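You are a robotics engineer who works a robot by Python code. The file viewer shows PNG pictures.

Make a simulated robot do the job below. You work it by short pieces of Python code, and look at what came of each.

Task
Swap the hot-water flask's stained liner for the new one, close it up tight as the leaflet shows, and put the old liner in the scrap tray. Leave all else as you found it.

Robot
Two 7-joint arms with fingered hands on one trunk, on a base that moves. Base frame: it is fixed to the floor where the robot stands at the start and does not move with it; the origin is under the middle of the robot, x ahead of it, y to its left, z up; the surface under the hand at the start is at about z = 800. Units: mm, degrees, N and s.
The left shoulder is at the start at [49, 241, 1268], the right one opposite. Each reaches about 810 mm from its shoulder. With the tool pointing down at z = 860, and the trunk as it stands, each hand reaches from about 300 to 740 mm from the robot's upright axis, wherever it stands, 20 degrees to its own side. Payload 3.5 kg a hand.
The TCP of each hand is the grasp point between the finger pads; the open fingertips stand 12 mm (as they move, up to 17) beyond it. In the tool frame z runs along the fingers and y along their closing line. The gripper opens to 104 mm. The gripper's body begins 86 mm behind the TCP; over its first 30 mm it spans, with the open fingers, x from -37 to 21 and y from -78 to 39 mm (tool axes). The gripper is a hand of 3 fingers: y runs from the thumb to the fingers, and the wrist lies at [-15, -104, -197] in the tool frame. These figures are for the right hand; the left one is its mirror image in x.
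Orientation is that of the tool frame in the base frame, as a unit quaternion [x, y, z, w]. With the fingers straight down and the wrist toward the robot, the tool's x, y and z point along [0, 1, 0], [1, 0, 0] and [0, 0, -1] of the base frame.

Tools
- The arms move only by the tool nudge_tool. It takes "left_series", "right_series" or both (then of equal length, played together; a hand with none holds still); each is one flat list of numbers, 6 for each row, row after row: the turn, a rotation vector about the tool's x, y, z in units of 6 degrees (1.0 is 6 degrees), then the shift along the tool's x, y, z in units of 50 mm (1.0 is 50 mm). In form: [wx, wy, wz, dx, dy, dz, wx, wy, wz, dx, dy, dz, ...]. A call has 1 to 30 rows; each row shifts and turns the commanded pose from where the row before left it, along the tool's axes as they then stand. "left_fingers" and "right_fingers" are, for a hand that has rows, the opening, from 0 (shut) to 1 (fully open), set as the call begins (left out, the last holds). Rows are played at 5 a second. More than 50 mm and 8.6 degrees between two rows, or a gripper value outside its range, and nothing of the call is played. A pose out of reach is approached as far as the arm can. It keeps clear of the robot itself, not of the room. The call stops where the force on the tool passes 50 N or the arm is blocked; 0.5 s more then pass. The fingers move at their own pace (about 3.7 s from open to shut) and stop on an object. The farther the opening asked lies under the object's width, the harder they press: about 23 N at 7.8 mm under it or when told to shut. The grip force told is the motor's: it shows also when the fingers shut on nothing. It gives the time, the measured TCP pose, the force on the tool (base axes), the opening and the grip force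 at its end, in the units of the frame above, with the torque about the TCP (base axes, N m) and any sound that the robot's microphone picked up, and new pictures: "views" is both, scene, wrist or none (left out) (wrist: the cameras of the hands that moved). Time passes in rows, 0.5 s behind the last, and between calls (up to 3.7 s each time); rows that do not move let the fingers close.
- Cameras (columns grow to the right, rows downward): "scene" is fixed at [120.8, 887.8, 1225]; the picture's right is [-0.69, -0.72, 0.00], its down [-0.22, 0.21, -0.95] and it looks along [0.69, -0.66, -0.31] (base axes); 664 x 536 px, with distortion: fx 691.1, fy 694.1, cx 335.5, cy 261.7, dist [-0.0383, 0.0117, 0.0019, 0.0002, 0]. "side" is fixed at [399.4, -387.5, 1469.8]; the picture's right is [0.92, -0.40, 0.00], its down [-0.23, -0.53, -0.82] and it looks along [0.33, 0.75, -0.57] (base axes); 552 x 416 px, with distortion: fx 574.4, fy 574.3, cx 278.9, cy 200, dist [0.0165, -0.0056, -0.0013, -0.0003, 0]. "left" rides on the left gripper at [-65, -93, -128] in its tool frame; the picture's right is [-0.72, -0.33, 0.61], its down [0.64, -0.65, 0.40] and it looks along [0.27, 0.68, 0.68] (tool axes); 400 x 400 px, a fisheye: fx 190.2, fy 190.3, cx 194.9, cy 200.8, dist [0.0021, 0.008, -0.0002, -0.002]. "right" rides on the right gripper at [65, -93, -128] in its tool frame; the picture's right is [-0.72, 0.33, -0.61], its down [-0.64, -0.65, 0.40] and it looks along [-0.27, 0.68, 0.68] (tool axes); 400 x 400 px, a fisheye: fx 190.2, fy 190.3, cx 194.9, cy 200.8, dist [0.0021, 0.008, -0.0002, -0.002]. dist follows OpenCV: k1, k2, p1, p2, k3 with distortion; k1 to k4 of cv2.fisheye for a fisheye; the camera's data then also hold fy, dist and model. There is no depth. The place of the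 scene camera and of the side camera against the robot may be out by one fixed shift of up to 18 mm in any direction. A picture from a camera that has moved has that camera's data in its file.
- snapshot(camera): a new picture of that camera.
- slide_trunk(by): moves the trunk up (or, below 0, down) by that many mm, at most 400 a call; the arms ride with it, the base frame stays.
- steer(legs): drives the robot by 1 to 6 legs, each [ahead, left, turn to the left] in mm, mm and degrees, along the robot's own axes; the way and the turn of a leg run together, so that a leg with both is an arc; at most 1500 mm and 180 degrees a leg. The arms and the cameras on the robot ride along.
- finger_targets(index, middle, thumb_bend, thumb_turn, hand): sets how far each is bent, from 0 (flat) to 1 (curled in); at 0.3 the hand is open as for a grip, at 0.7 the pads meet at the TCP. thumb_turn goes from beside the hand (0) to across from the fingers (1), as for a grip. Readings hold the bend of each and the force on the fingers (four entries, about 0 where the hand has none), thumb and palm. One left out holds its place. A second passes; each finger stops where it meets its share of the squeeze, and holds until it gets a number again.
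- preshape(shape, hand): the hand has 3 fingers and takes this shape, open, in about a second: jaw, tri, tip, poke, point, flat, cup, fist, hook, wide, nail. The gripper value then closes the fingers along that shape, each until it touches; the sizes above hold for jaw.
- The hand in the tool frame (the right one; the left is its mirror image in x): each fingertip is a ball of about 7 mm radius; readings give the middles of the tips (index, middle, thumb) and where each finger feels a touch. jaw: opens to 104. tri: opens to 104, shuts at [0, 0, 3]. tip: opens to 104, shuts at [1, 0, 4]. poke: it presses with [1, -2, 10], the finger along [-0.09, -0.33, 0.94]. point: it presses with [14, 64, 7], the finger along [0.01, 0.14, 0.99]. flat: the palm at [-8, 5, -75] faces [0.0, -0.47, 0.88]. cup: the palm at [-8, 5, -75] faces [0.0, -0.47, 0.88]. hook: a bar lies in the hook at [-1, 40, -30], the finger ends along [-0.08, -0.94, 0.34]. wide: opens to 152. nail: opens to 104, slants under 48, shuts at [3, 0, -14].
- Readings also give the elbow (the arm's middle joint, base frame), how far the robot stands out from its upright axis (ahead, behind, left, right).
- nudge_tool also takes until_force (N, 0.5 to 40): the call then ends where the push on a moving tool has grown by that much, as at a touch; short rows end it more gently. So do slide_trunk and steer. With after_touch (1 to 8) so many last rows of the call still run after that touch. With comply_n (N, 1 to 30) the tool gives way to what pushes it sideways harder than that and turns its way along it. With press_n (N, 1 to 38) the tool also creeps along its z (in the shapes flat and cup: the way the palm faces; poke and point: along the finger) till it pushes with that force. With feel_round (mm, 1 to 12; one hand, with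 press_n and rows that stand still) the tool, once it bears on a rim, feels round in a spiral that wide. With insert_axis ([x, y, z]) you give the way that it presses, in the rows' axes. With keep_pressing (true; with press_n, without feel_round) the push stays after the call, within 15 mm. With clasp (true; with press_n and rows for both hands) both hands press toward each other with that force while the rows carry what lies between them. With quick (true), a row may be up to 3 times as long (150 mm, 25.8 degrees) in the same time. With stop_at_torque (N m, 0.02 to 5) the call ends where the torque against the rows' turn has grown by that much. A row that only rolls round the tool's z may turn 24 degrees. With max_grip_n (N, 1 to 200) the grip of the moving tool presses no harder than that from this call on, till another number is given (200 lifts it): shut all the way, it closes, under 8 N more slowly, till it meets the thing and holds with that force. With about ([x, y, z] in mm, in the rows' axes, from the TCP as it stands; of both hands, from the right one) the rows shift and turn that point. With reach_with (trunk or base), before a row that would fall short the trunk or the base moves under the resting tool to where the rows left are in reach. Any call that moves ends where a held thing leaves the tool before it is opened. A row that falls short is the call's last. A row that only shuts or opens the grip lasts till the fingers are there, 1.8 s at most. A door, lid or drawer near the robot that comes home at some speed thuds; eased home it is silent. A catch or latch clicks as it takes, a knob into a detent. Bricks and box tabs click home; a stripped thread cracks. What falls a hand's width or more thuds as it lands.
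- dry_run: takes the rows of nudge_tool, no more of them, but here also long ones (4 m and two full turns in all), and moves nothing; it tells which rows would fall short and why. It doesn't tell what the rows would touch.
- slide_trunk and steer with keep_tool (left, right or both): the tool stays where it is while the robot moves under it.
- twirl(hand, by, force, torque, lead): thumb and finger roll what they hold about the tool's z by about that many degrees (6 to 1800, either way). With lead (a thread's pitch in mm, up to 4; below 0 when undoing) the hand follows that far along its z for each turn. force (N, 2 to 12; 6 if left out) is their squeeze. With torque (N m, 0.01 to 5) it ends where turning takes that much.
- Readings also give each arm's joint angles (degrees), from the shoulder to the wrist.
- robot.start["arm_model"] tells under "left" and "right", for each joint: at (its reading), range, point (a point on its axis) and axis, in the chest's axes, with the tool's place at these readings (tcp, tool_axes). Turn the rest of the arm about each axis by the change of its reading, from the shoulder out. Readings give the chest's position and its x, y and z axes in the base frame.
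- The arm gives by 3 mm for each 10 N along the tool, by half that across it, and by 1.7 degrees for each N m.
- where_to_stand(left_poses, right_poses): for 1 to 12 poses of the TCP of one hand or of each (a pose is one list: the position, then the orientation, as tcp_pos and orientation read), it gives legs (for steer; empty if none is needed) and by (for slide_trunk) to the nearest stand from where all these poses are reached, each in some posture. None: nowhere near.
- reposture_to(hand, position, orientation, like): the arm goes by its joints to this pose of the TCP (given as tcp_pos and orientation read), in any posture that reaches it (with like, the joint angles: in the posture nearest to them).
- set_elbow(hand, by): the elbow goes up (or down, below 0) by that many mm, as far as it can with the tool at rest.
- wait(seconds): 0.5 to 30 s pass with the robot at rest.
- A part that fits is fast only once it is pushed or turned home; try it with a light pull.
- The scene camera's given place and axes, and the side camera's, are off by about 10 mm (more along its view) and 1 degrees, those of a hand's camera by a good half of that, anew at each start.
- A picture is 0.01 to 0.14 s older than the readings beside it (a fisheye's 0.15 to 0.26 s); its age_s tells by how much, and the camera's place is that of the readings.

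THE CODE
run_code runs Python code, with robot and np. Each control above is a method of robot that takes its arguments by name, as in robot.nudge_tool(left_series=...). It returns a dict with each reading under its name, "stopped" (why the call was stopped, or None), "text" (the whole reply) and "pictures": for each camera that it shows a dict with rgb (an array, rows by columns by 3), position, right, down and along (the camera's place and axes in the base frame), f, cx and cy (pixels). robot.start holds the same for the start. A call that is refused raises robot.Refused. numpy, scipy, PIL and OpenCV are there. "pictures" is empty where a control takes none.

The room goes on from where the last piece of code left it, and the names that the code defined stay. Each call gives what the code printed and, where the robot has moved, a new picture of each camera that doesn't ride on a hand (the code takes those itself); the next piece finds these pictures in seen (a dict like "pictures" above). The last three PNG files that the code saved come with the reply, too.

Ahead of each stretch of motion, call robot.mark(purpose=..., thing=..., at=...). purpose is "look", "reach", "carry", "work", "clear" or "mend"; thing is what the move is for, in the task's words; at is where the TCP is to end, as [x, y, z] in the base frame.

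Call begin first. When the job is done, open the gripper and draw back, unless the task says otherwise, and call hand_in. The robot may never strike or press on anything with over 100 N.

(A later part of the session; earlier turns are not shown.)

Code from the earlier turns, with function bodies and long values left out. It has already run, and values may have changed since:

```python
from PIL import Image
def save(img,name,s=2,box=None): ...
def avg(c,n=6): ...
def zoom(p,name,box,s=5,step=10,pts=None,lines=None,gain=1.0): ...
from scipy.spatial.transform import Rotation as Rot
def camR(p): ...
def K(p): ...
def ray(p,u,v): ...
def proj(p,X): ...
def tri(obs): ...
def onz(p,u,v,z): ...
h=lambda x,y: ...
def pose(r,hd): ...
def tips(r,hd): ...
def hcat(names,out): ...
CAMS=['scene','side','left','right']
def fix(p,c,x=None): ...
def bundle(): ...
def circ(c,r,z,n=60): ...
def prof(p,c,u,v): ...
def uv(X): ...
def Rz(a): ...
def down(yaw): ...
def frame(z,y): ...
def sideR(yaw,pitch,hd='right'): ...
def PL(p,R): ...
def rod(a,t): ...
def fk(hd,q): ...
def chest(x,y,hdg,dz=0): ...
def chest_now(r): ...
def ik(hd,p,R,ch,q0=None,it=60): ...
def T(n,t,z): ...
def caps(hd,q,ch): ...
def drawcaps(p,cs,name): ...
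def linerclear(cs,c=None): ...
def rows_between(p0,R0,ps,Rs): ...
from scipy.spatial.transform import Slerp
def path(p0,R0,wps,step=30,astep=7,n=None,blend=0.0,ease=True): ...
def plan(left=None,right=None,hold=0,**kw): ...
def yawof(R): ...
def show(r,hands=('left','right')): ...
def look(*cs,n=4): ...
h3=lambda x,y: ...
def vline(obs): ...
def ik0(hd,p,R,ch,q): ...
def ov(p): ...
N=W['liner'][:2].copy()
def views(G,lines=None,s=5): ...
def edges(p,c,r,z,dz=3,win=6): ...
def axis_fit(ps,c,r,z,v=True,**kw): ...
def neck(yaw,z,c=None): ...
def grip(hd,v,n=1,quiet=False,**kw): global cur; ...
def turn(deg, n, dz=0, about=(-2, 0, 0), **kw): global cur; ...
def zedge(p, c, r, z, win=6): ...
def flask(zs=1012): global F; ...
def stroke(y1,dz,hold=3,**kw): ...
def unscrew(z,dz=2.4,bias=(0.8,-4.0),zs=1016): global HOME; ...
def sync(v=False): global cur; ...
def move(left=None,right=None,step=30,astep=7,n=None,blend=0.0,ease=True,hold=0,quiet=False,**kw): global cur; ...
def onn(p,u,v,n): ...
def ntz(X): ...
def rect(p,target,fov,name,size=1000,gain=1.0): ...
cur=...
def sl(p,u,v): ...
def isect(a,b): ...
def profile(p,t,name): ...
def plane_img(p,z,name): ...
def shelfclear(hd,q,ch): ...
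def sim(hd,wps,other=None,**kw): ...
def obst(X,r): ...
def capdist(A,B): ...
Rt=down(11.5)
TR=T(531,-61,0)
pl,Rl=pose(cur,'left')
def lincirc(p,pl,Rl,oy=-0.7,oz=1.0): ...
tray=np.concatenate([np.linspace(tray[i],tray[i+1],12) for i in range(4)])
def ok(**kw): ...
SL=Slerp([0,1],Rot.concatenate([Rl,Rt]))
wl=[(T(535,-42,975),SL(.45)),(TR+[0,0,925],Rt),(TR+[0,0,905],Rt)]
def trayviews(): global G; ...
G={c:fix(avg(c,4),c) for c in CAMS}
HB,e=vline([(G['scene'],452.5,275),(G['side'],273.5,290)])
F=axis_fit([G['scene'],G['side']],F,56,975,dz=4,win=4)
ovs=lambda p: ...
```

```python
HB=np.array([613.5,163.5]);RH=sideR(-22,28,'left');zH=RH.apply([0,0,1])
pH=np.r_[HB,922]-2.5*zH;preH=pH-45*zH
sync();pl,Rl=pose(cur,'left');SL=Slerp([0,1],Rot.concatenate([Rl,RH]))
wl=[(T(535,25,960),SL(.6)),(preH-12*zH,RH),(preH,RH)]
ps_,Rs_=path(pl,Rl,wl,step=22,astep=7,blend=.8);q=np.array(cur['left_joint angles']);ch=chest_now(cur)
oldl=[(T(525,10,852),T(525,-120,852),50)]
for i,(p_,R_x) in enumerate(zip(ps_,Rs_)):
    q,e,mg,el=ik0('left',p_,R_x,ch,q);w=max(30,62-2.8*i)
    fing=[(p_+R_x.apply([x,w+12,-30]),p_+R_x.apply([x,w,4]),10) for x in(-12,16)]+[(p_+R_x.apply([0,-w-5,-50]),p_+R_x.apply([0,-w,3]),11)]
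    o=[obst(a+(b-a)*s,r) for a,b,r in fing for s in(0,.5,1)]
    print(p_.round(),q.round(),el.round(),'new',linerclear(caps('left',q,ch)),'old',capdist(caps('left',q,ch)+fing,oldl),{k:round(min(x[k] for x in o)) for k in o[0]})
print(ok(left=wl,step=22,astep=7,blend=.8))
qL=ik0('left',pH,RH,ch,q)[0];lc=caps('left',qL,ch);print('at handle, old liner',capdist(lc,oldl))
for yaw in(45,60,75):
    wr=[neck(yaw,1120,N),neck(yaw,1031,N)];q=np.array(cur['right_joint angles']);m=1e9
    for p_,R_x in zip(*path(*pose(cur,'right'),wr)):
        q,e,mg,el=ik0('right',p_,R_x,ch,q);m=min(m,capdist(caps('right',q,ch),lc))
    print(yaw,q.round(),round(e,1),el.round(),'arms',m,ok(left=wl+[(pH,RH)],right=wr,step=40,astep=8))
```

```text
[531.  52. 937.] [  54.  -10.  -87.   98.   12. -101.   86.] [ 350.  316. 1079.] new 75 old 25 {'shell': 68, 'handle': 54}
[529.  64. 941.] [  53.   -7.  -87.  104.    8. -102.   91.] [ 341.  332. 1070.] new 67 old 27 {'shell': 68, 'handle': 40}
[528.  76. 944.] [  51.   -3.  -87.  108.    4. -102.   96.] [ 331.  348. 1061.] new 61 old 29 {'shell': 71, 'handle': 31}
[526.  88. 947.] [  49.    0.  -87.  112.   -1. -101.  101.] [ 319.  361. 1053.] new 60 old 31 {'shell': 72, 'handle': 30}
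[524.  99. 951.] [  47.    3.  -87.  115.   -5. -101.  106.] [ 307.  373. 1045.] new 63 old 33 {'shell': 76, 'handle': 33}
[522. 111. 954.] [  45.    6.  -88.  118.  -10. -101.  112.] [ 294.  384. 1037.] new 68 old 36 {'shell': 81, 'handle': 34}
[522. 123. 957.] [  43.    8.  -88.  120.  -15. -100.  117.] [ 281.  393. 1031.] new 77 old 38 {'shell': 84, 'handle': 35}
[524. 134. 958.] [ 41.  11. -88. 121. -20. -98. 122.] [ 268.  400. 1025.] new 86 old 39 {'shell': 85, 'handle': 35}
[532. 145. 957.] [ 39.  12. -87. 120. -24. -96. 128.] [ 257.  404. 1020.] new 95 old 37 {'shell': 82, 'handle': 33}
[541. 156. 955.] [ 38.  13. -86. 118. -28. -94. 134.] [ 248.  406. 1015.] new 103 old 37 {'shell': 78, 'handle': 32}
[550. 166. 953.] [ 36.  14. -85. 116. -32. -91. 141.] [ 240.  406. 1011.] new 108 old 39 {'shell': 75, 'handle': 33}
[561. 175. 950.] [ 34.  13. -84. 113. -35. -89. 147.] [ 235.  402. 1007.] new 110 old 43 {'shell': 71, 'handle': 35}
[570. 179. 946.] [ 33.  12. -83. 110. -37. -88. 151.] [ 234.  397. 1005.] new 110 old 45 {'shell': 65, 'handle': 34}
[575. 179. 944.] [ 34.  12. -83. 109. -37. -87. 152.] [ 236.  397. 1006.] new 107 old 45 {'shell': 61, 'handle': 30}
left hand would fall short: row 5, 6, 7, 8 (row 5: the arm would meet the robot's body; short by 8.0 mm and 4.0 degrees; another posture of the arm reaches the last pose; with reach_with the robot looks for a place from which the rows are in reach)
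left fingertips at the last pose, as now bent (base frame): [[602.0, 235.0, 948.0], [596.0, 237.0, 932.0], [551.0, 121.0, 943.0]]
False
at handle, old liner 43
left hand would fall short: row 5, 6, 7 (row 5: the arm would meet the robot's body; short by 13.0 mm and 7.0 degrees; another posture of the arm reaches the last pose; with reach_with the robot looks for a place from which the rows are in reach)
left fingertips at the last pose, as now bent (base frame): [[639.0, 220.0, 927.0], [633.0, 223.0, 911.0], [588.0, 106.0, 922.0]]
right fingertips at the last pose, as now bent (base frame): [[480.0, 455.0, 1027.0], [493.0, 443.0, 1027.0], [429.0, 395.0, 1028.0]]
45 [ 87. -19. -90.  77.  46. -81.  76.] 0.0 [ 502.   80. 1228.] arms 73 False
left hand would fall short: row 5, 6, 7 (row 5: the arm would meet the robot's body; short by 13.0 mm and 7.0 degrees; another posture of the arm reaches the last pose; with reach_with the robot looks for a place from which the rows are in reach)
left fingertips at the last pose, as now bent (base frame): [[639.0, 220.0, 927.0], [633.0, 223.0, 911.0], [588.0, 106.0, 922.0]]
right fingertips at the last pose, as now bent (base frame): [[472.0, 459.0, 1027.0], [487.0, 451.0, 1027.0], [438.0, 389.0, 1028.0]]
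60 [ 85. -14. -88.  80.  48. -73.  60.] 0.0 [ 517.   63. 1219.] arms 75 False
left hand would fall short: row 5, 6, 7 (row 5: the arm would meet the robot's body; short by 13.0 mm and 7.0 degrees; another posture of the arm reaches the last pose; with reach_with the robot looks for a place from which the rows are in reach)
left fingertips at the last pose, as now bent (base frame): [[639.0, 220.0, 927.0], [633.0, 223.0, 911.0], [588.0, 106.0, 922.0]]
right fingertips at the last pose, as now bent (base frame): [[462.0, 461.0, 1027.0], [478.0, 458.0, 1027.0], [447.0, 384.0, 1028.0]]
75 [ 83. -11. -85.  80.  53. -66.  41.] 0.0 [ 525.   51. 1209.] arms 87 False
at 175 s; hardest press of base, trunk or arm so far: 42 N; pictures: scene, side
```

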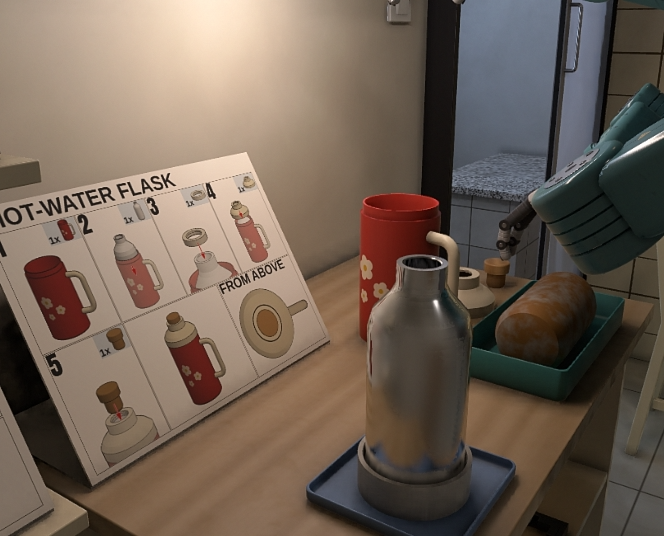

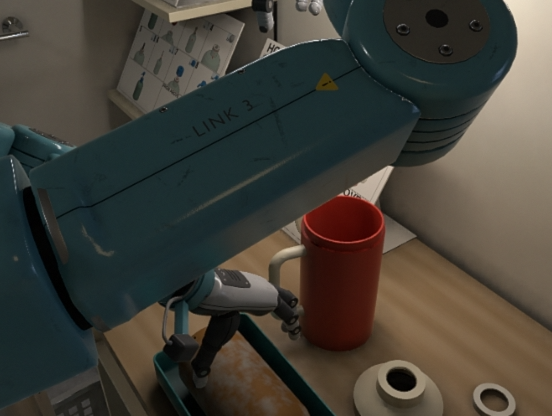

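```python
def evalL(wl):
    ps_,Rs_=path(pl,Rl,wl,step=22,astep=7,blend=.8);m=1e9;mo=1e9
    for i,(p_,R_x) in enumerate(zip(ps_,Rs_)):
        w=max(30,62-2.8*i)
        fing=[(p_+R_x.apply([x,w+12,-30]),p_+R_x.apply([x,w,4]),10) for x in(-12,16)]+[(p_+R_x.apply([0,-w-5,-50]),p_+R_x.apply([0,-w,3]),11)]
        m=min([m]+[min(obst(a+(b-a)*s,r).values()) for a,b,r in fing for s in(0,.5,1)]);mo=min(mo,capdist(fing,oldl))
    return round(m),mo,robot.dry_run(**plan(left=wl,step=22,astep=7,blend=.8))['text'][:110]
for mid,s in((T(548,10,950),.6),(T(550,-10,945),.6),(T(548,45,950),.6),(T(556,20,950),.7)):
    print(ntz(mid),s,evalL([(mid,SL(s)),(preH-8*zH,RH),(preH,RH)]))
```

```text
[548.  10. 950.] 0.6 (20, 27, "left hand would fall short: row 7, 8 (row 7: the arm would meet the robot's body; short by 9.0 mm and 6.0 degr")
[550. -10. 945.] 0.6 (14, 23, "left hand would fall short: row 7, 8 (row 7: the arm would meet the robot's body; short by 6.0 mm and 5.0 degr")
[548.  45. 950.] 0.6 (21, 27, "left hand would fall short: row 7, 8 (row 7: the arm would meet the robot's body; short by 7.0 mm and 4.0 degr")
[556.  20. 950.] 0.7 (20, 25, "left hand would fall short: row 7, 8, 9 (row 7: the arm would meet the robot's body; short by 4.0 mm and 3.0 d")
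at 175 s; hardest press of base, trunk or arm so far: 42 N; pictures: scene, side
```

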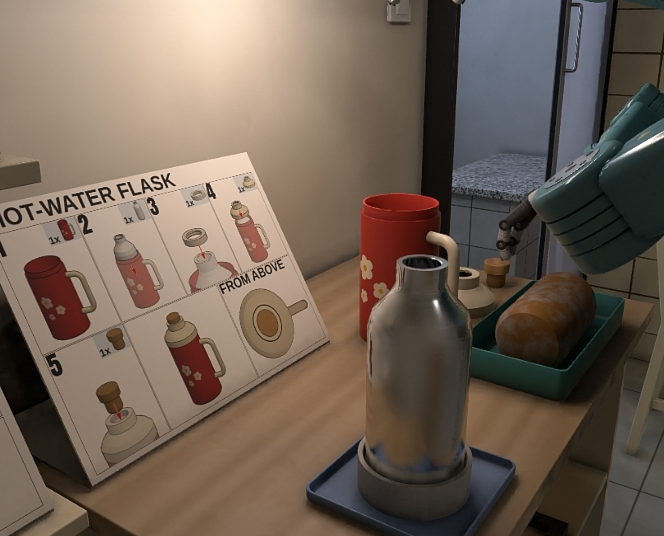

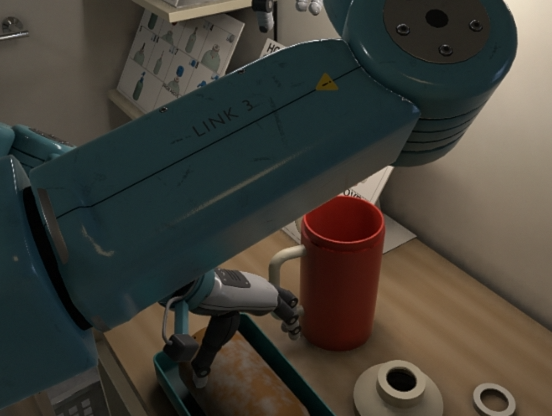

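```python
RH=sideR(-27,28,'left');zH=RH.apply([0,0,1]);pH=np.r_[HB,922]-2.5*zH;preH=pH-42*zH
SL=Slerp([0,1],Rot.concatenate([Rl,RH]))
wl=[(T(536,10,952),Rz(-16)*SL(.5)),(preH-12*zH,RH),(preH,RH)]
print(evalL(wl));sim('left',wl,step=22,blend=.8)
wr=[neck(65,1120,N),neck(65,1062,N)]
print(ok(left=wl,right=wr,step=28,astep=7,blend=.8),ok(left=wl+[(pH,RH)],right=wr+[neck(65,1031,N)],step=40,astep=8))
n=max(len(path(*pose(cur,k),w,step=28,astep=7)[0]) for k,w in(('left',wl),('right',wr)))
ql=np.array(cur['left_joint angles']);qr=np.array(cur['right_joint angles'])
for a,b,c_,d_2 in zip(*path(*pose(cur,'left'),wl,step=28,n=n,blend=.8),*path(*pose(cur,'right'),wr,step=28,n=n,blend=.8)):
    ql=ik0('left',a,b,ch,ql)[0];qr=ik0('right',c_,d_2,ch,qr)[0];print(capdist(caps('left',ql,ch),caps('right',qr,ch)),end=' ')
```

```text
(16, 30, 'every row is in reach\nleft fingertips at the last pose, as now bent (base frame): [[610.0, 235.0, 947.0], [605')
left [531.  54. 937.] [  54.   -9.  -87.  100.   12. -100.   85.] 0.0 [ 349.  323. 1079.] liner 70 shelf 369
left [527.  84. 944.] [ 51.   4. -85. 113.   6. -92.  92.] 0.0 [ 319.  381. 1059.] liner 58 shelf 386
left [526. 112. 950.] [ 46.  15. -84. 121.  -2. -81. 101.] 0.0 [ 277.  430. 1045.] liner 83 shelf 396
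left [534. 134. 951.] [ 40.  18. -82. 122. -12. -78. 111.] 0.0 [ 247.  436. 1028.] liner 96 shelf 400
left [547. 153. 950.] [ 34.  19. -79. 120. -23. -77. 122.] 0.0 [ 224.  429. 1013.] liner 107 shelf 407
left [560. 171. 949.] [ 29.  17. -77. 116. -32. -77. 134.] 0.0 [ 207.  415. 1000.] liner 117 shelf 415
left [574. 181. 945.] [ 26.  14. -74. 111. -38. -76. 143.] 0.0 [202. 395. 991.] liner 120 shelf 424
left [578. 181. 943.] [ 27.  14. -74. 110. -38. -76. 143.] 0.0 [204. 394. 992.] liner 120 shelf 424
True True
124 142 160 168 161 155 151 149 146 145 144 142 131 118 107 102
at 175 s; hardest press of base, trunk or arm so far: 42 N; pictures: scene, side
```

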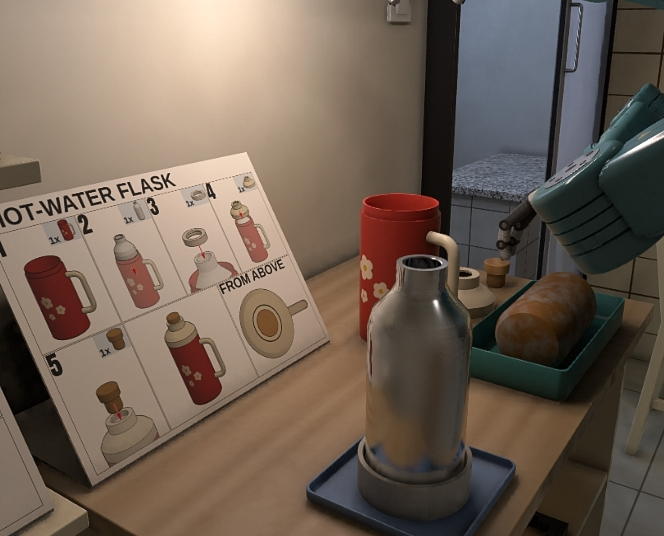

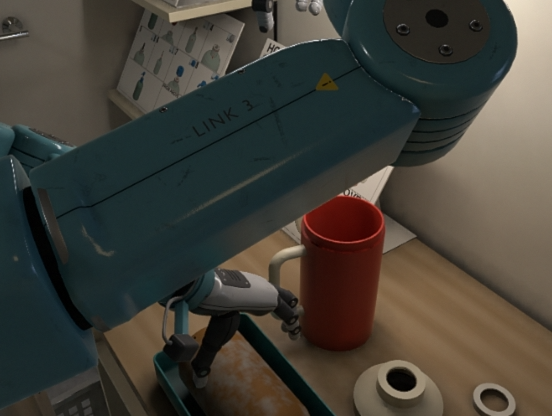

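```python
robot.mark(purpose='reach',thing='new liner and flask handle',at=[float(N[0]),float(N[1]),1031])
move(wl,wr,step=28,astep=7,blend=.8,left_fingers=0.29,right_fingers=0.66)
sync(True)
G={c:fix(avg(c,4),c) for c in CAMS}
ovs=lambda p:[proj(p,circ(F,r,z)) for r,z in((53,1004),(55,801))]+[proj(p,np.linspace(np.r_[HB,860],np.r_[HB,950],8))]+[proj(p,circ(N,23,1037))]
tp=np.r_[tips(cur,'left'),tips(cur,'right')]
zoom(G['left'],'a.png',(120,120,320,320),5,lines=ovs(G['left']),pts=proj(G['left'],tp),gain=1.3);zoom(G['right'],'b.png',(70,160,330,400),4,lines=ovs(G['right']),pts=proj(G['right'],tp));zoom(G['scene'],'c.png',(340,170,520,320),6,lines=ovs(G['scene']),pts=proj(G['scene'],tp),gain=1.3)
```

```text
t 178.9 stopped: None {"left joints allow a turn about the tool's z of": [140.0, -70.0], "right joints allow a turn about the tool's z of": [30.0, -70.0], 'hardest press of base, trunk or arm so far': '42 N', 'stops so far': 1}
  left [580.7 180.5 941.1] z [0.786, -0.4, -0.472] yaw 62.9 F [ 0.5 -0.1  0.6] T [0.05 0.   0.02] w 42.8 g 0.0 [0.  0.1 0.  0.1 0.  0.1]
     q [ 28.1  14.  -75.6 109.4 -37.5 -76.6 144.5] el [209.6 396.  993.9] tips [[-5.6, 29.5, 4.5], [11.0, 29.8, 3.5], [-0.3, -29.9, 2.3]]
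  right [ 459.2  420.5 1062.1] z [-0.004, -0.001, -1.0] yaw 64.8 F [-0.2 -0.4  0.1] T [ 0.   -0.01  0.01] w 70.2 g 0.2 [0.1 0.  0.  0.  0.  0.1]
     q [ 93.1 -12.4 -89.6  81.5  58.2 -68.4  57.2] el [ 526.5   58.1 1255.5] tips [[5.9, 41.9, 4.3], [-10.8, 41.1, 4.2], [0.2, -42.2, 2.4]]
settled left [579.99 181.1  941.5 ] read [580.7 180.5 941.1] -> [579.42 181.07 942.1 ]
settled right [ 457.43  420.56 1063.39] read [ 459.2  420.5 1062.1] -> [ 458.19  421.97 1062.37]
at 179 s; hardest press of base, trunk or arm so far: 42 N; pictures: scene, side, a.png, b.png, c.png
```

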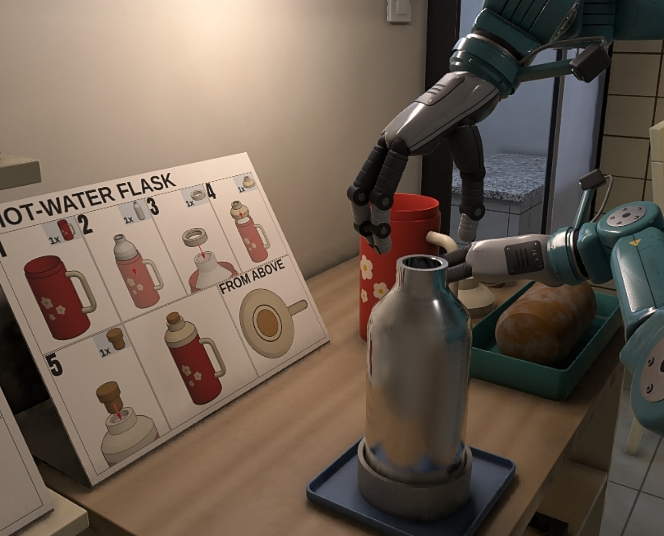

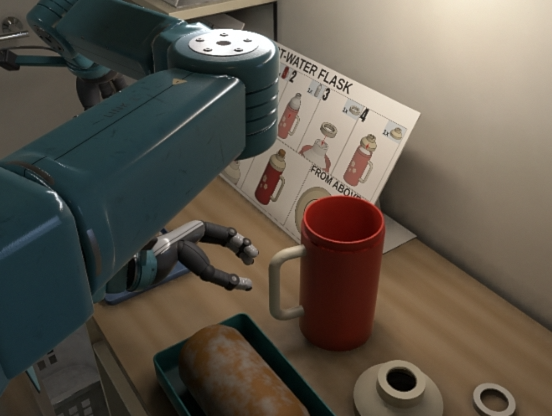

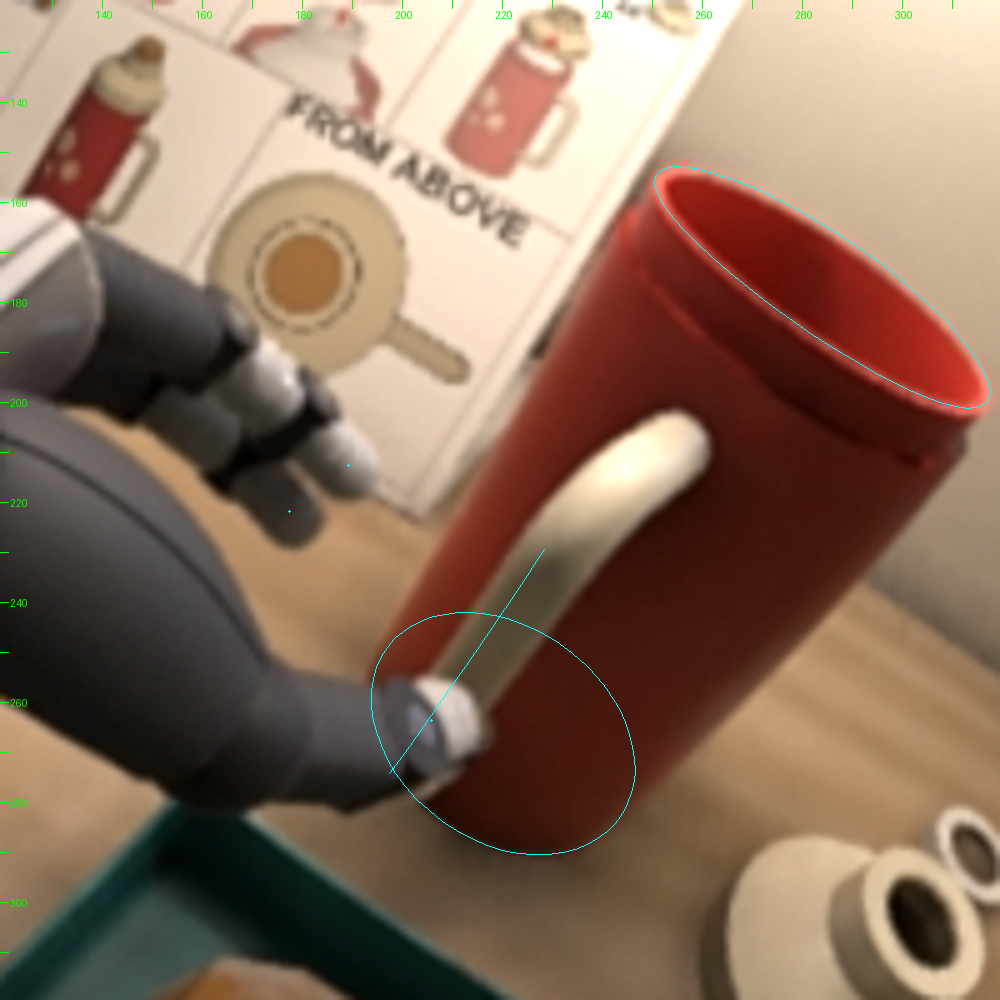

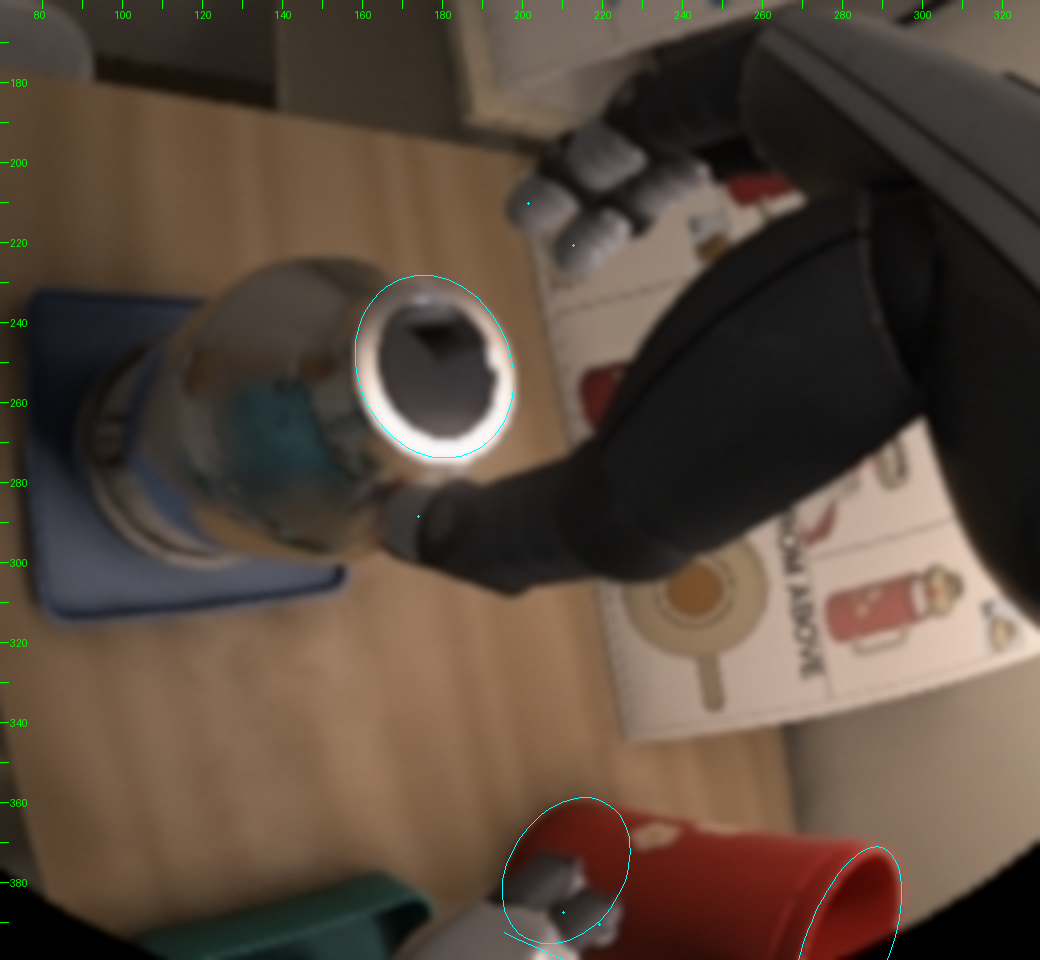

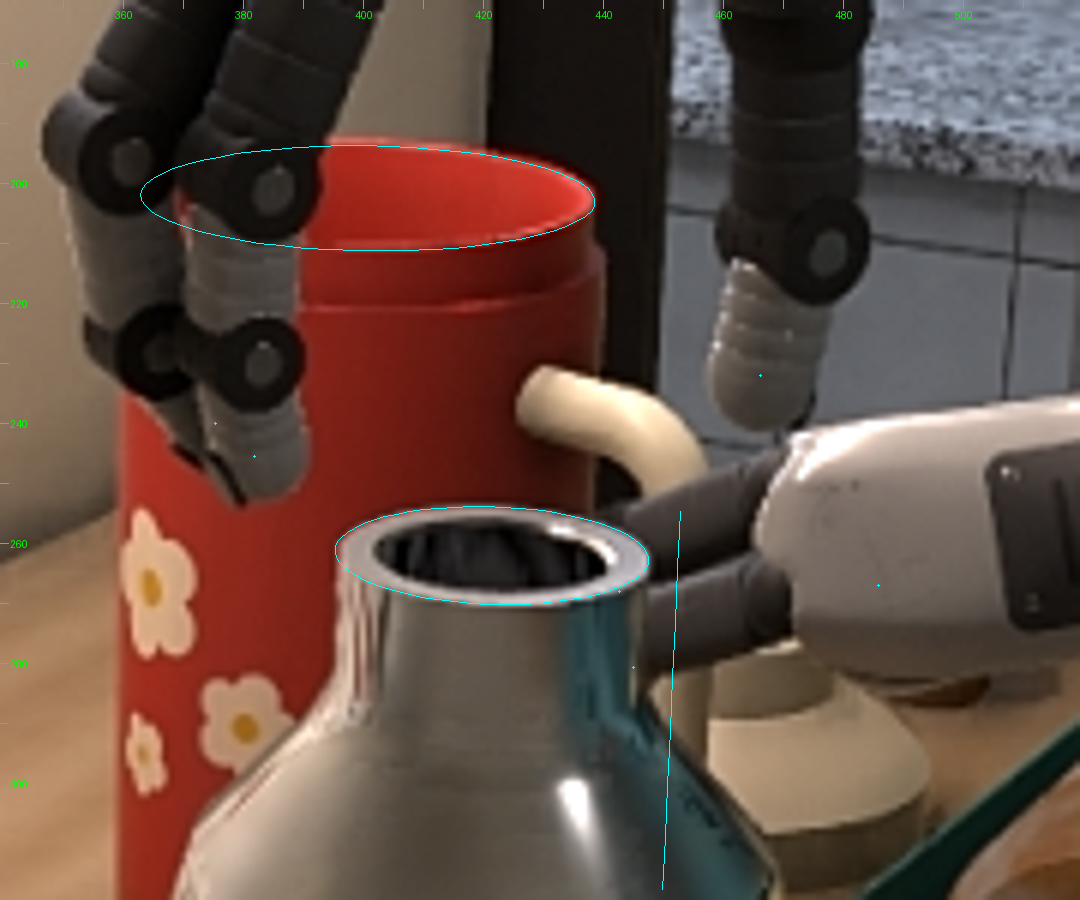

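```python
HB=np.array([613.8,162.2]);pH=np.r_[HB,922]-2.3*zH;N=np.array([458.8,422.6])
move([(pH,RH)],[neck(65,1030.5,N)],step=10)
sync(True)
cur=robot.nudge_tool(left_series=[0.]*42,right_series=[0.]*42,left_fingers=0.06,right_fingers=0,max_grip_n=19);show(cur)
G={c:fix(avg(c,4),c) for c in CAMS};tp=np.r_[tips(cur,'left'),tips(cur,'right')]
zoom(G['left'],'a.png',(120,120,320,320),5,lines=ovs(G['left']),pts=proj(G['left'],tp),gain=1.3);zoom(G['side'],'b.png',(200,180,400,360),5,lines=ovs(G['side']),pts=proj(G['side'],tp),gain=1.3);zoom(G['scene'],'c.png',(340,170,520,320),6,lines=ovs(G['scene']),pts=proj(G['scene'],tp),gain=1.3)
```

```text
t 180.4 stopped: None {"left joints allow a turn about the tool's z of": [110.0, -60.0], "right joints allow a turn about the tool's z of": [30.0, -70.0], 'hardest press of base, trunk or arm so far': '42 N', 'stops so far': 1}
  left [610.9 163.2 923.9] z [0.786, -0.4, -0.472] yaw 62.9 F [ 0.2  0.2 -1.1] T [0.01 0.01 0.  ] w 42.8 g 0.0 [0.1 0.  0.  0.1 0.  0.1]
     q [ 29.5   8.  -74.8  98.6 -38.  -72.3 146.6] el [231.2 370.7 997. ] tips [[-5.6, 29.5, 4.5], [11.0, 29.8, 3.5], [-0.3, -29.9, 2.3]]
  right [ 459.2  425.7 1029.1] z [0.003, 0.003, -1.0] yaw 64.8 F [-0.3 -0.1  0.3] T [0.   0.03 0.02] w 70.2 g 0.0 [0.  0.  0.1 0.  0.  0. ]
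     q [ 89.5 -13.1 -92.4  80.1  54.2 -65.8  58.3] el [ 523.8   60.6 1237.9] tips [[5.9, 41.9, 4.3], [-10.8, 41.1, 4.2], [0.2, -42.2, 2.4]]
settled left [611.36 162.36 923.28] read [610.9 163.2 923.9] -> [611.56 162.95 923.33]
settled right [ 458.36  423.97 1029.62] read [ 459.2  425.7 1029.1] -> [ 458.43  423.89 1029.93]
t 183.8 stopped: None {'left_mean force': [0.04, -0.02, 0.42], 'left_touch': [[-5.1, 6.9, 1.3], [10.8, 6.4, 5.1], [-0.7, -6.6, 2.0]], 'right_mean force': [-0.07, 0.08, 0.11], 'right_touch': [[4.1, 18.4, 3.7], [-9.6, 19.0, 2.6], [-0.5, -24.6, 2.2]], "left joints allow a turn about the tool's z of": [120.0, -60.0], "right joints allow a turn about the tool's z of": [30.0, -70.0], 'hardest press of base, trunk or arm so far': '42 N', 'stops so far': 1}
  left [610.5 163.4 923.9] z [0.785, -0.401, -0.472] yaw 62.8 F [1.  0.3 0.5] T [0.04 0.   0.01] w 12.5 g 10.2 [6.  4.1 0.1 0.  9.5 0. ]
     q [ 29.5   8.1 -74.9  98.7 -38.  -72.3 146.5] el [228.6 371.8 994.3] tips [[-5.2, 10.8, 4.4], [11.3, 12.1, 3.5], [0.5, -14.2, 3.2]]
  right [ 458.9  425.9 1029.1] z [0.003, 0.003, -1.0] yaw 64.8 F [-0.4 -0.3  0.1] T [-0.02  0.04  0.03] w 38.0 g 13.2 [ 8.   4.8  0.   0.  12.2  0. ]
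     q [ 89.5 -13.1 -92.4  80.1  54.2 -65.8  58.3] el [ 523.8   60.6 1237.9] tips [[5.7, 23.9, 4.0], [-10.8, 24.2, 3.4], [0.3, -30.3, 3.1]]
at 184 s; hardest press of base, trunk or arm so far: 42 N; pictures: scene, side, a.png, b.png, c.png
```

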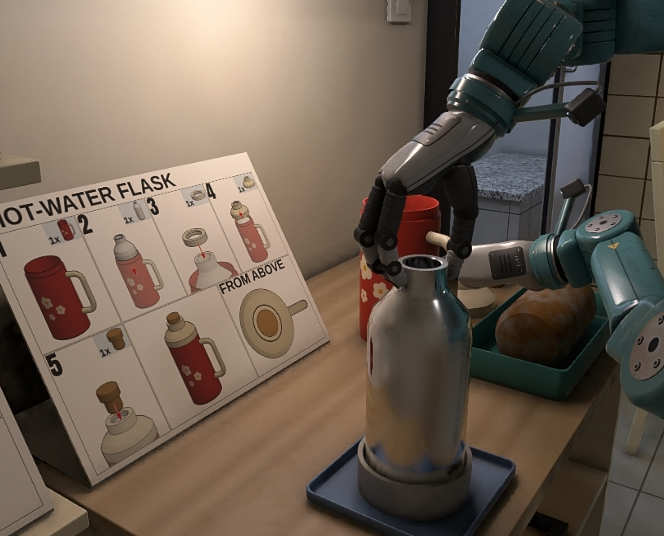

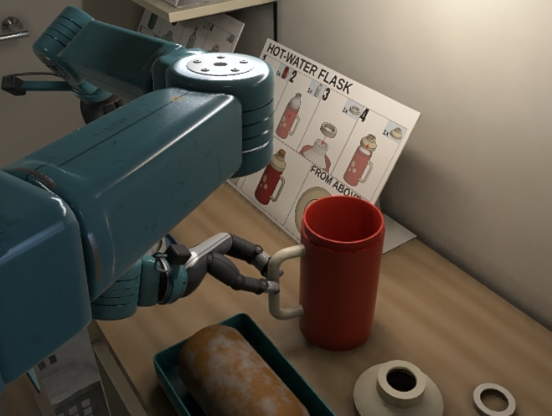

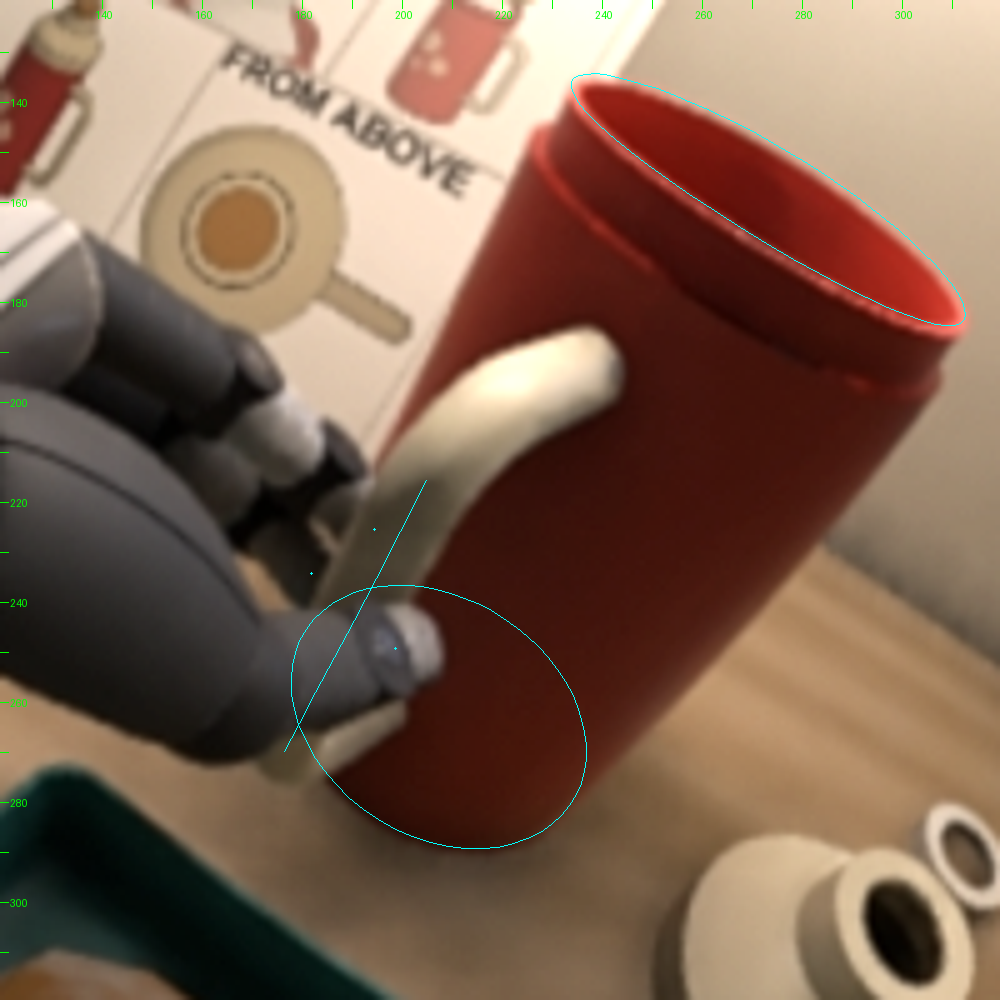

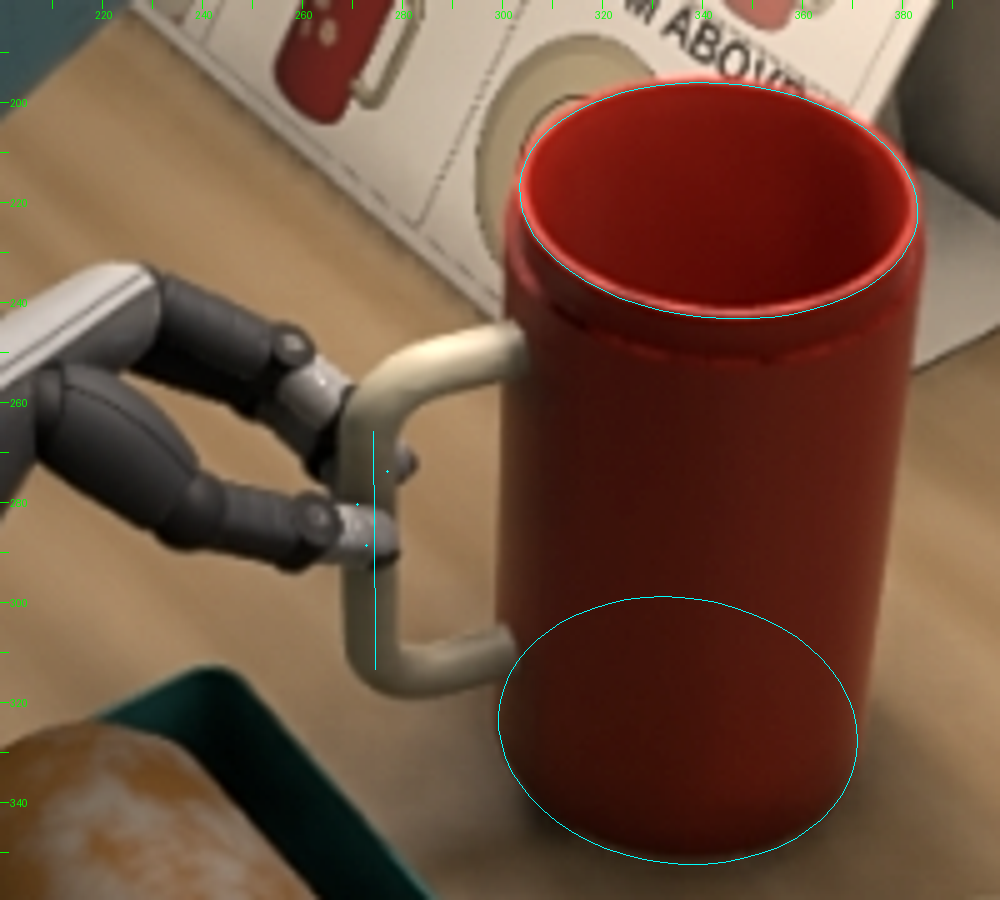

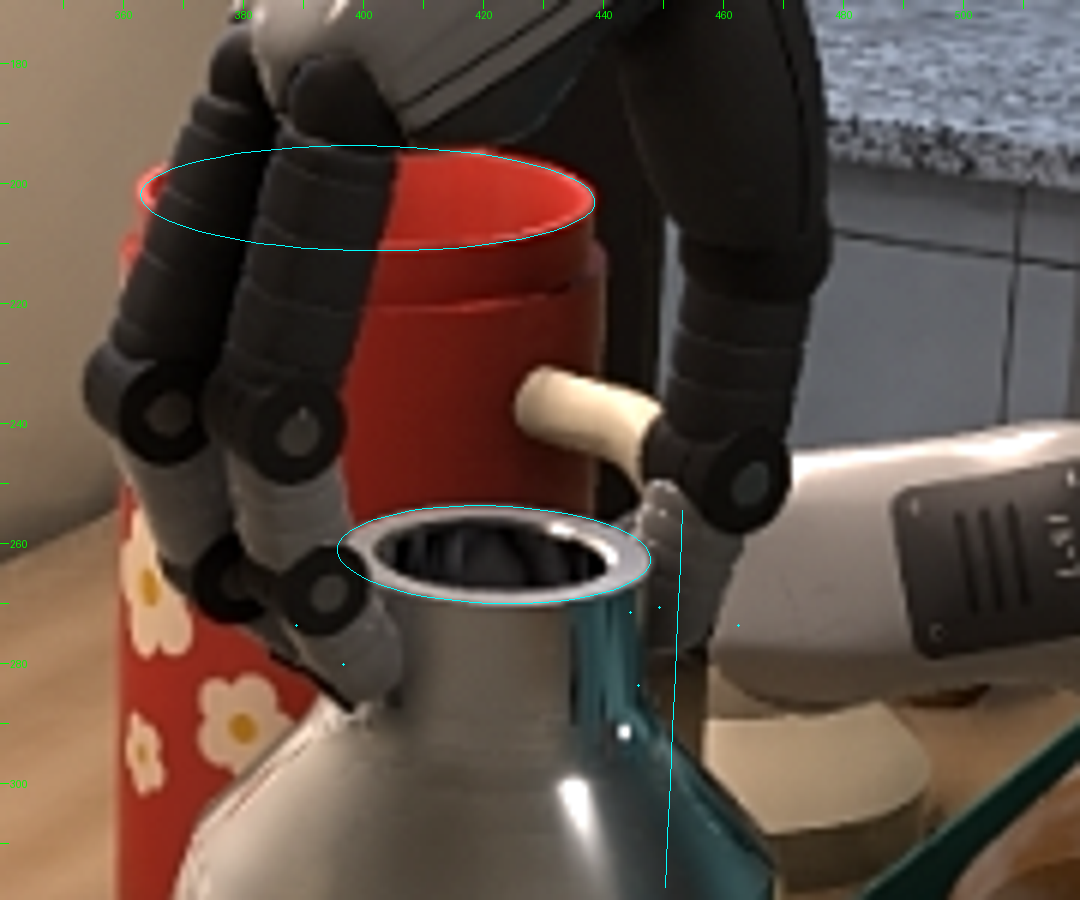

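```python
sync();p,R=pose(cur,'right');newoff=R.inv().apply(np.r_[N,p[2]]-p);print(newoff)
robot.mark(purpose='carry',thing='new liner',at=[float(F[0]),float(F[1]),1032])
move(right=[(p+[0,0,55],None)],step=7)
G={c:fix(avg(c,4),c) for c in CAMS};zoom(G['scene'],'a.png',(290,130,540,536),2.5,gain=1.3)
def over(c,z,yaw,off): R=down(yaw);return (np.r_[c,z]-R.apply([off[0],off[1],0]),R)
wr=[(np.array([500,385,1185]),down(58)),(np.array([600,275,1243]),down(42)),over(F,1240,25,[-1.5,-2])]
sim('right',wr,step=25,blend=1);print(ok(right=wr,step=25,blend=1))
```

```text
[-1.08 -1.54 -0.  ]
t 186.1 stopped: None {'left_touch': [[-4.9, 7.6, 2.8], [11.0, 6.7, 4.9], [0.4, -7.6, 1.2]], 'right_touch': [[5.3, 18.8, 3.9], [-11.2, 19.3, 4.2], [0.2, -24.2, 3.3]], "right joints allow a turn about the tool's z of": [30.0, -70.0], 'hardest press of base, trunk or arm so far': '42 N', 'stops so far': 1}
  right [ 457.2  424.  1085.6] z [0.003, 0.003, -1.0] yaw 64.8 F [-0.2  0.2 -2.8] T [-0.02  0.01 -0.01] w 36.3 g 18.9 [10.3  6.4  0.1  0.  17.   0.1]
     q [ 95.1 -13.1 -87.5  80.9  59.7 -70.   56.3] el [ 524.2   60.4 1272.6] tips [[5.7, 23.9, 4.0], [-11.3, 24.1, 4.3], [0.9, -28.9, 3.1]]
right [ 463.  420. 1097.] [ 96. -12. -86.  82.  61. -71.  56.] 0.0 [ 527.   57. 1276.] liner 47 shelf 181
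right [ 481.  403. 1140.] [100.  -9. -82.  83.  64. -76.  56.] 0.0 [ 536.   42. 1299.] liner 91 shelf 165
right [ 501.  383. 1178.] [104.  -5. -79.  85.  68. -79.  56.] 0.0 [ 544.   26. 1319.] liner 133 shelf 153
right [ 529.  353. 1202.] [106.   0. -77.  88.  70. -83.  58.] 0.0 [ 557.   -0. 1331.] liner 169 shelf 142
right [ 560.  319. 1220.] [107.   6. -76.  91.  71. -86.  59.] 0.0 [ 569.  -30. 1339.] liner 208 shelf 122
right [ 592.  284. 1236.] [109.  12. -75.  92.  72. -89.  59.] 0.0 [ 577.  -59. 1345.] liner 249 shelf 93
right [ 625.  249. 1242.] [109.  18. -75.  94.  72. -90.  59.] 0.0 [ 583.  -89. 1345.] liner 284 shelf 70
right [ 660.  214. 1241.] [108.  23. -75.  94.  72. -91.  59.] 0.0 [ 588. -118. 1341.] liner 318 shelf 54
right [ 694.  179. 1241.] [108.  28. -75.  94.  71. -91.  58.] 0.0 [ 589. -144. 1337.] liner 355 shelf 40
right [ 713.  159. 1240.] [108.  31. -76.  93.  70. -91.  57.] 0.0 [ 589. -157. 1335.] liner 376 shelf 32
True
at 186 s; hardest press of base, trunk or arm so far: 42 N; pictures: scene, side, a.png
```

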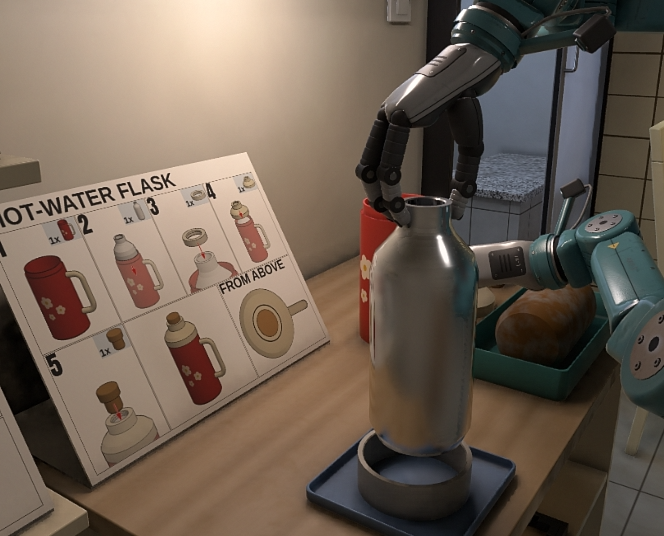

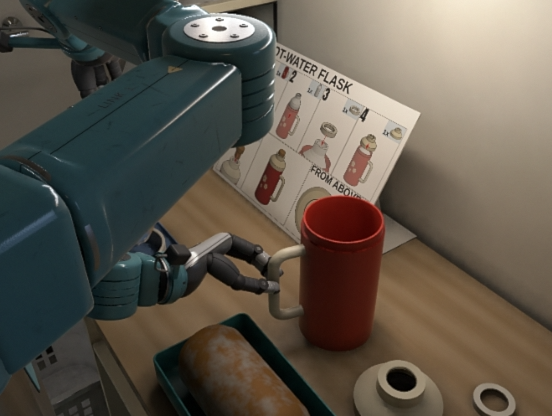

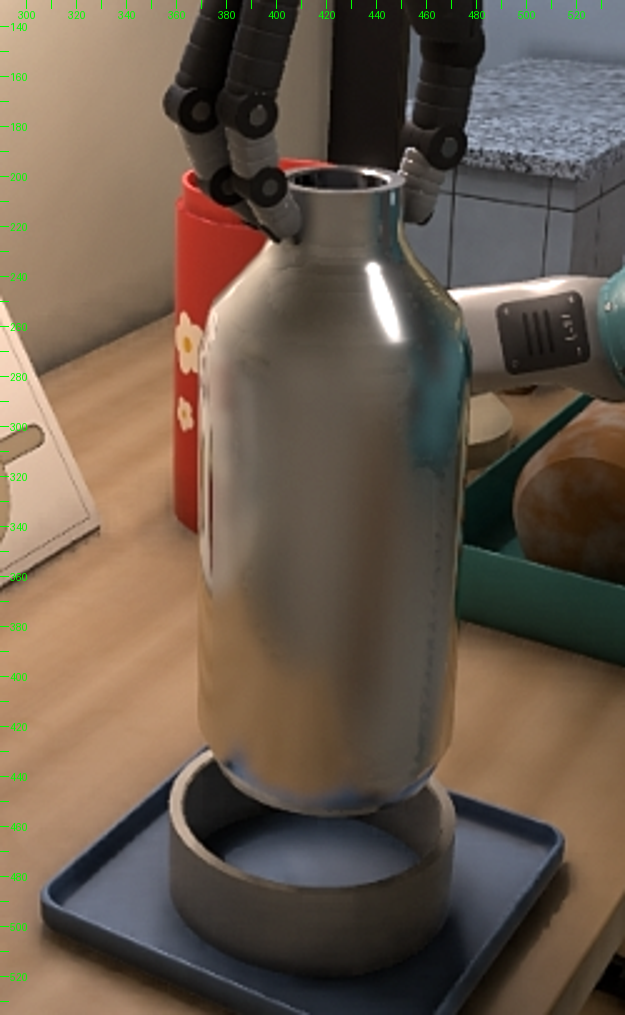

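```python
import inspect
pl,Rl=pose(cur,'left')
wl=pl+Rl.apply([15,-104,-197]);cl=pl+Rl.apply([-65,-93,-128]);el=np.array(cur['left_elbow'])
print('wrist',wl,'cam',cl,'elbow',el)
P,Rs=path(*pose(cur,'right'),wr,step=25,blend=1)
pts=np.vstack([np.linspace(el,wl,12),np.linspace(wl,pl,10),cl])
for p in P:
    L=np.linspace(p,p-[0,0,222],12)
    d=np.linalg.norm(L[:,None]-pts[None],axis=2)
    print(p.round(0),'bottom',round(p[2]-222),'d',round(d.min()), 'to flask',round(np.linalg.norm(p[:2]-F)))
```

```text
wrist [ 402.61  152.56 1002.98] cam [ 495.34  117.38 1040.99] elbow [229.  375.4 995.1]
[ 463.  420. 1097.] bottom 875 d 212 to flask 362
[ 472.  411. 1118.] bottom 896 d 214 to flask 350
[ 481.  403. 1140.] bottom 918 d 216 to flask 337
[ 490.  394. 1160.] bottom 938 d 218 to flask 324
[ 501.  383. 1178.] bottom 956 d 220 to flask 309
[ 515.  369. 1192.] bottom 970 d 211 to flask 290
[ 529.  353. 1202.] bottom 980 d 196 to flask 268
[ 545.  336. 1211.] bottom 989 d 180 to flask 245
[ 560.  319. 1220.] bottom 998 d 167 to flask 222
[ 576.  301. 1229.] bottom 1007 d 156 to flask 199
[ 592.  284. 1236.] bottom 1014 d 146 to flask 175
[ 608.  267. 1241.] bottom 1019 d 138 to flask 151
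[ 625.  249. 1242.] bottom 1020 d 129 to flask 127
[ 642.  232. 1242.] bottom 1020 d 122 to flask 102
[ 660.  214. 1241.] bottom 1019 d 119 to flask 78
[ 677.  196. 1241.] bottom 1019 d 121 to flask 53
[ 694.  179. 1241.] bottom 1019 d 127 to flask 28
[ 707.  165. 1240.] bottom 1018 d 135 to flask 10
[ 713.  159. 1240.] bottom 1018 d 139 to flask 3
at 186 s; hardest press of base, trunk or arm so far: 42 N; pictures: none, as the robot has not moved
```

```python
robot.mark(purpose='carry',thing='new liner',at=[713,159,1032])
move(right=wr,step=25,blend=1)
sync(True)
ps=look('scene','side','left','right')
for p,nm in zip(ps,['scene','side','left','right']): Image.fromarray(p['rgb'].astype(np.uint8)).save(f'/tmp/{nm}_.jpg')
zoom(ps[2],'l.png',(0,0,400,400),2,step=0);zoom(ps[3],'r.png',(0,0,400,400),2,step=0)
```

```text
t 190.3 stopped: None {'left_touch': [[-4.9, 7.7, 2.8], [10.9, 7.1, 4.7], [-0.4, -7.7, 1.7]], 'right_touch': [[5.0, 19.1, 4.8], [-9.9, 19.7, 3.1], [0.5, -24.1, 3.1]], "right joints allow a turn about the tool's z of": [100.0, -110.0], 'hardest press of base, trunk or arm so far': '42 N', 'stops so far': 1}
  right [ 713.8  158.8 1241.6] z [0.001, 0.002, -1.0] yaw 25.1 F [-0.1 -1.1 -2.6] T [0.   0.   0.03] w 35.7 g 18.8 [11.   6.4  0.   0.1 17.1  0.1]
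     q [113.4  31.7 -83.3  92.9  75.1 -86.4  58.4] el [ 583.8 -163.5 1355.9] tips [[5.7, 23.9, 4.0], [-10.8, 24.0, 4.0], [1.8, -29.4, 3.5]]
settled left [611.1  162.48 923.23] read [610.6 163.3 923.8] -> [610.92 162.93 923.5 ]
settled right [ 713.45  157.97 1241.72] read [ 713.8  158.8 1241.6] -> [ 713.44  158.71 1240.83]
at 190 s; hardest press of base, trunk or arm so far: 42 N; pictures: scene, side, l.png, r.png
```

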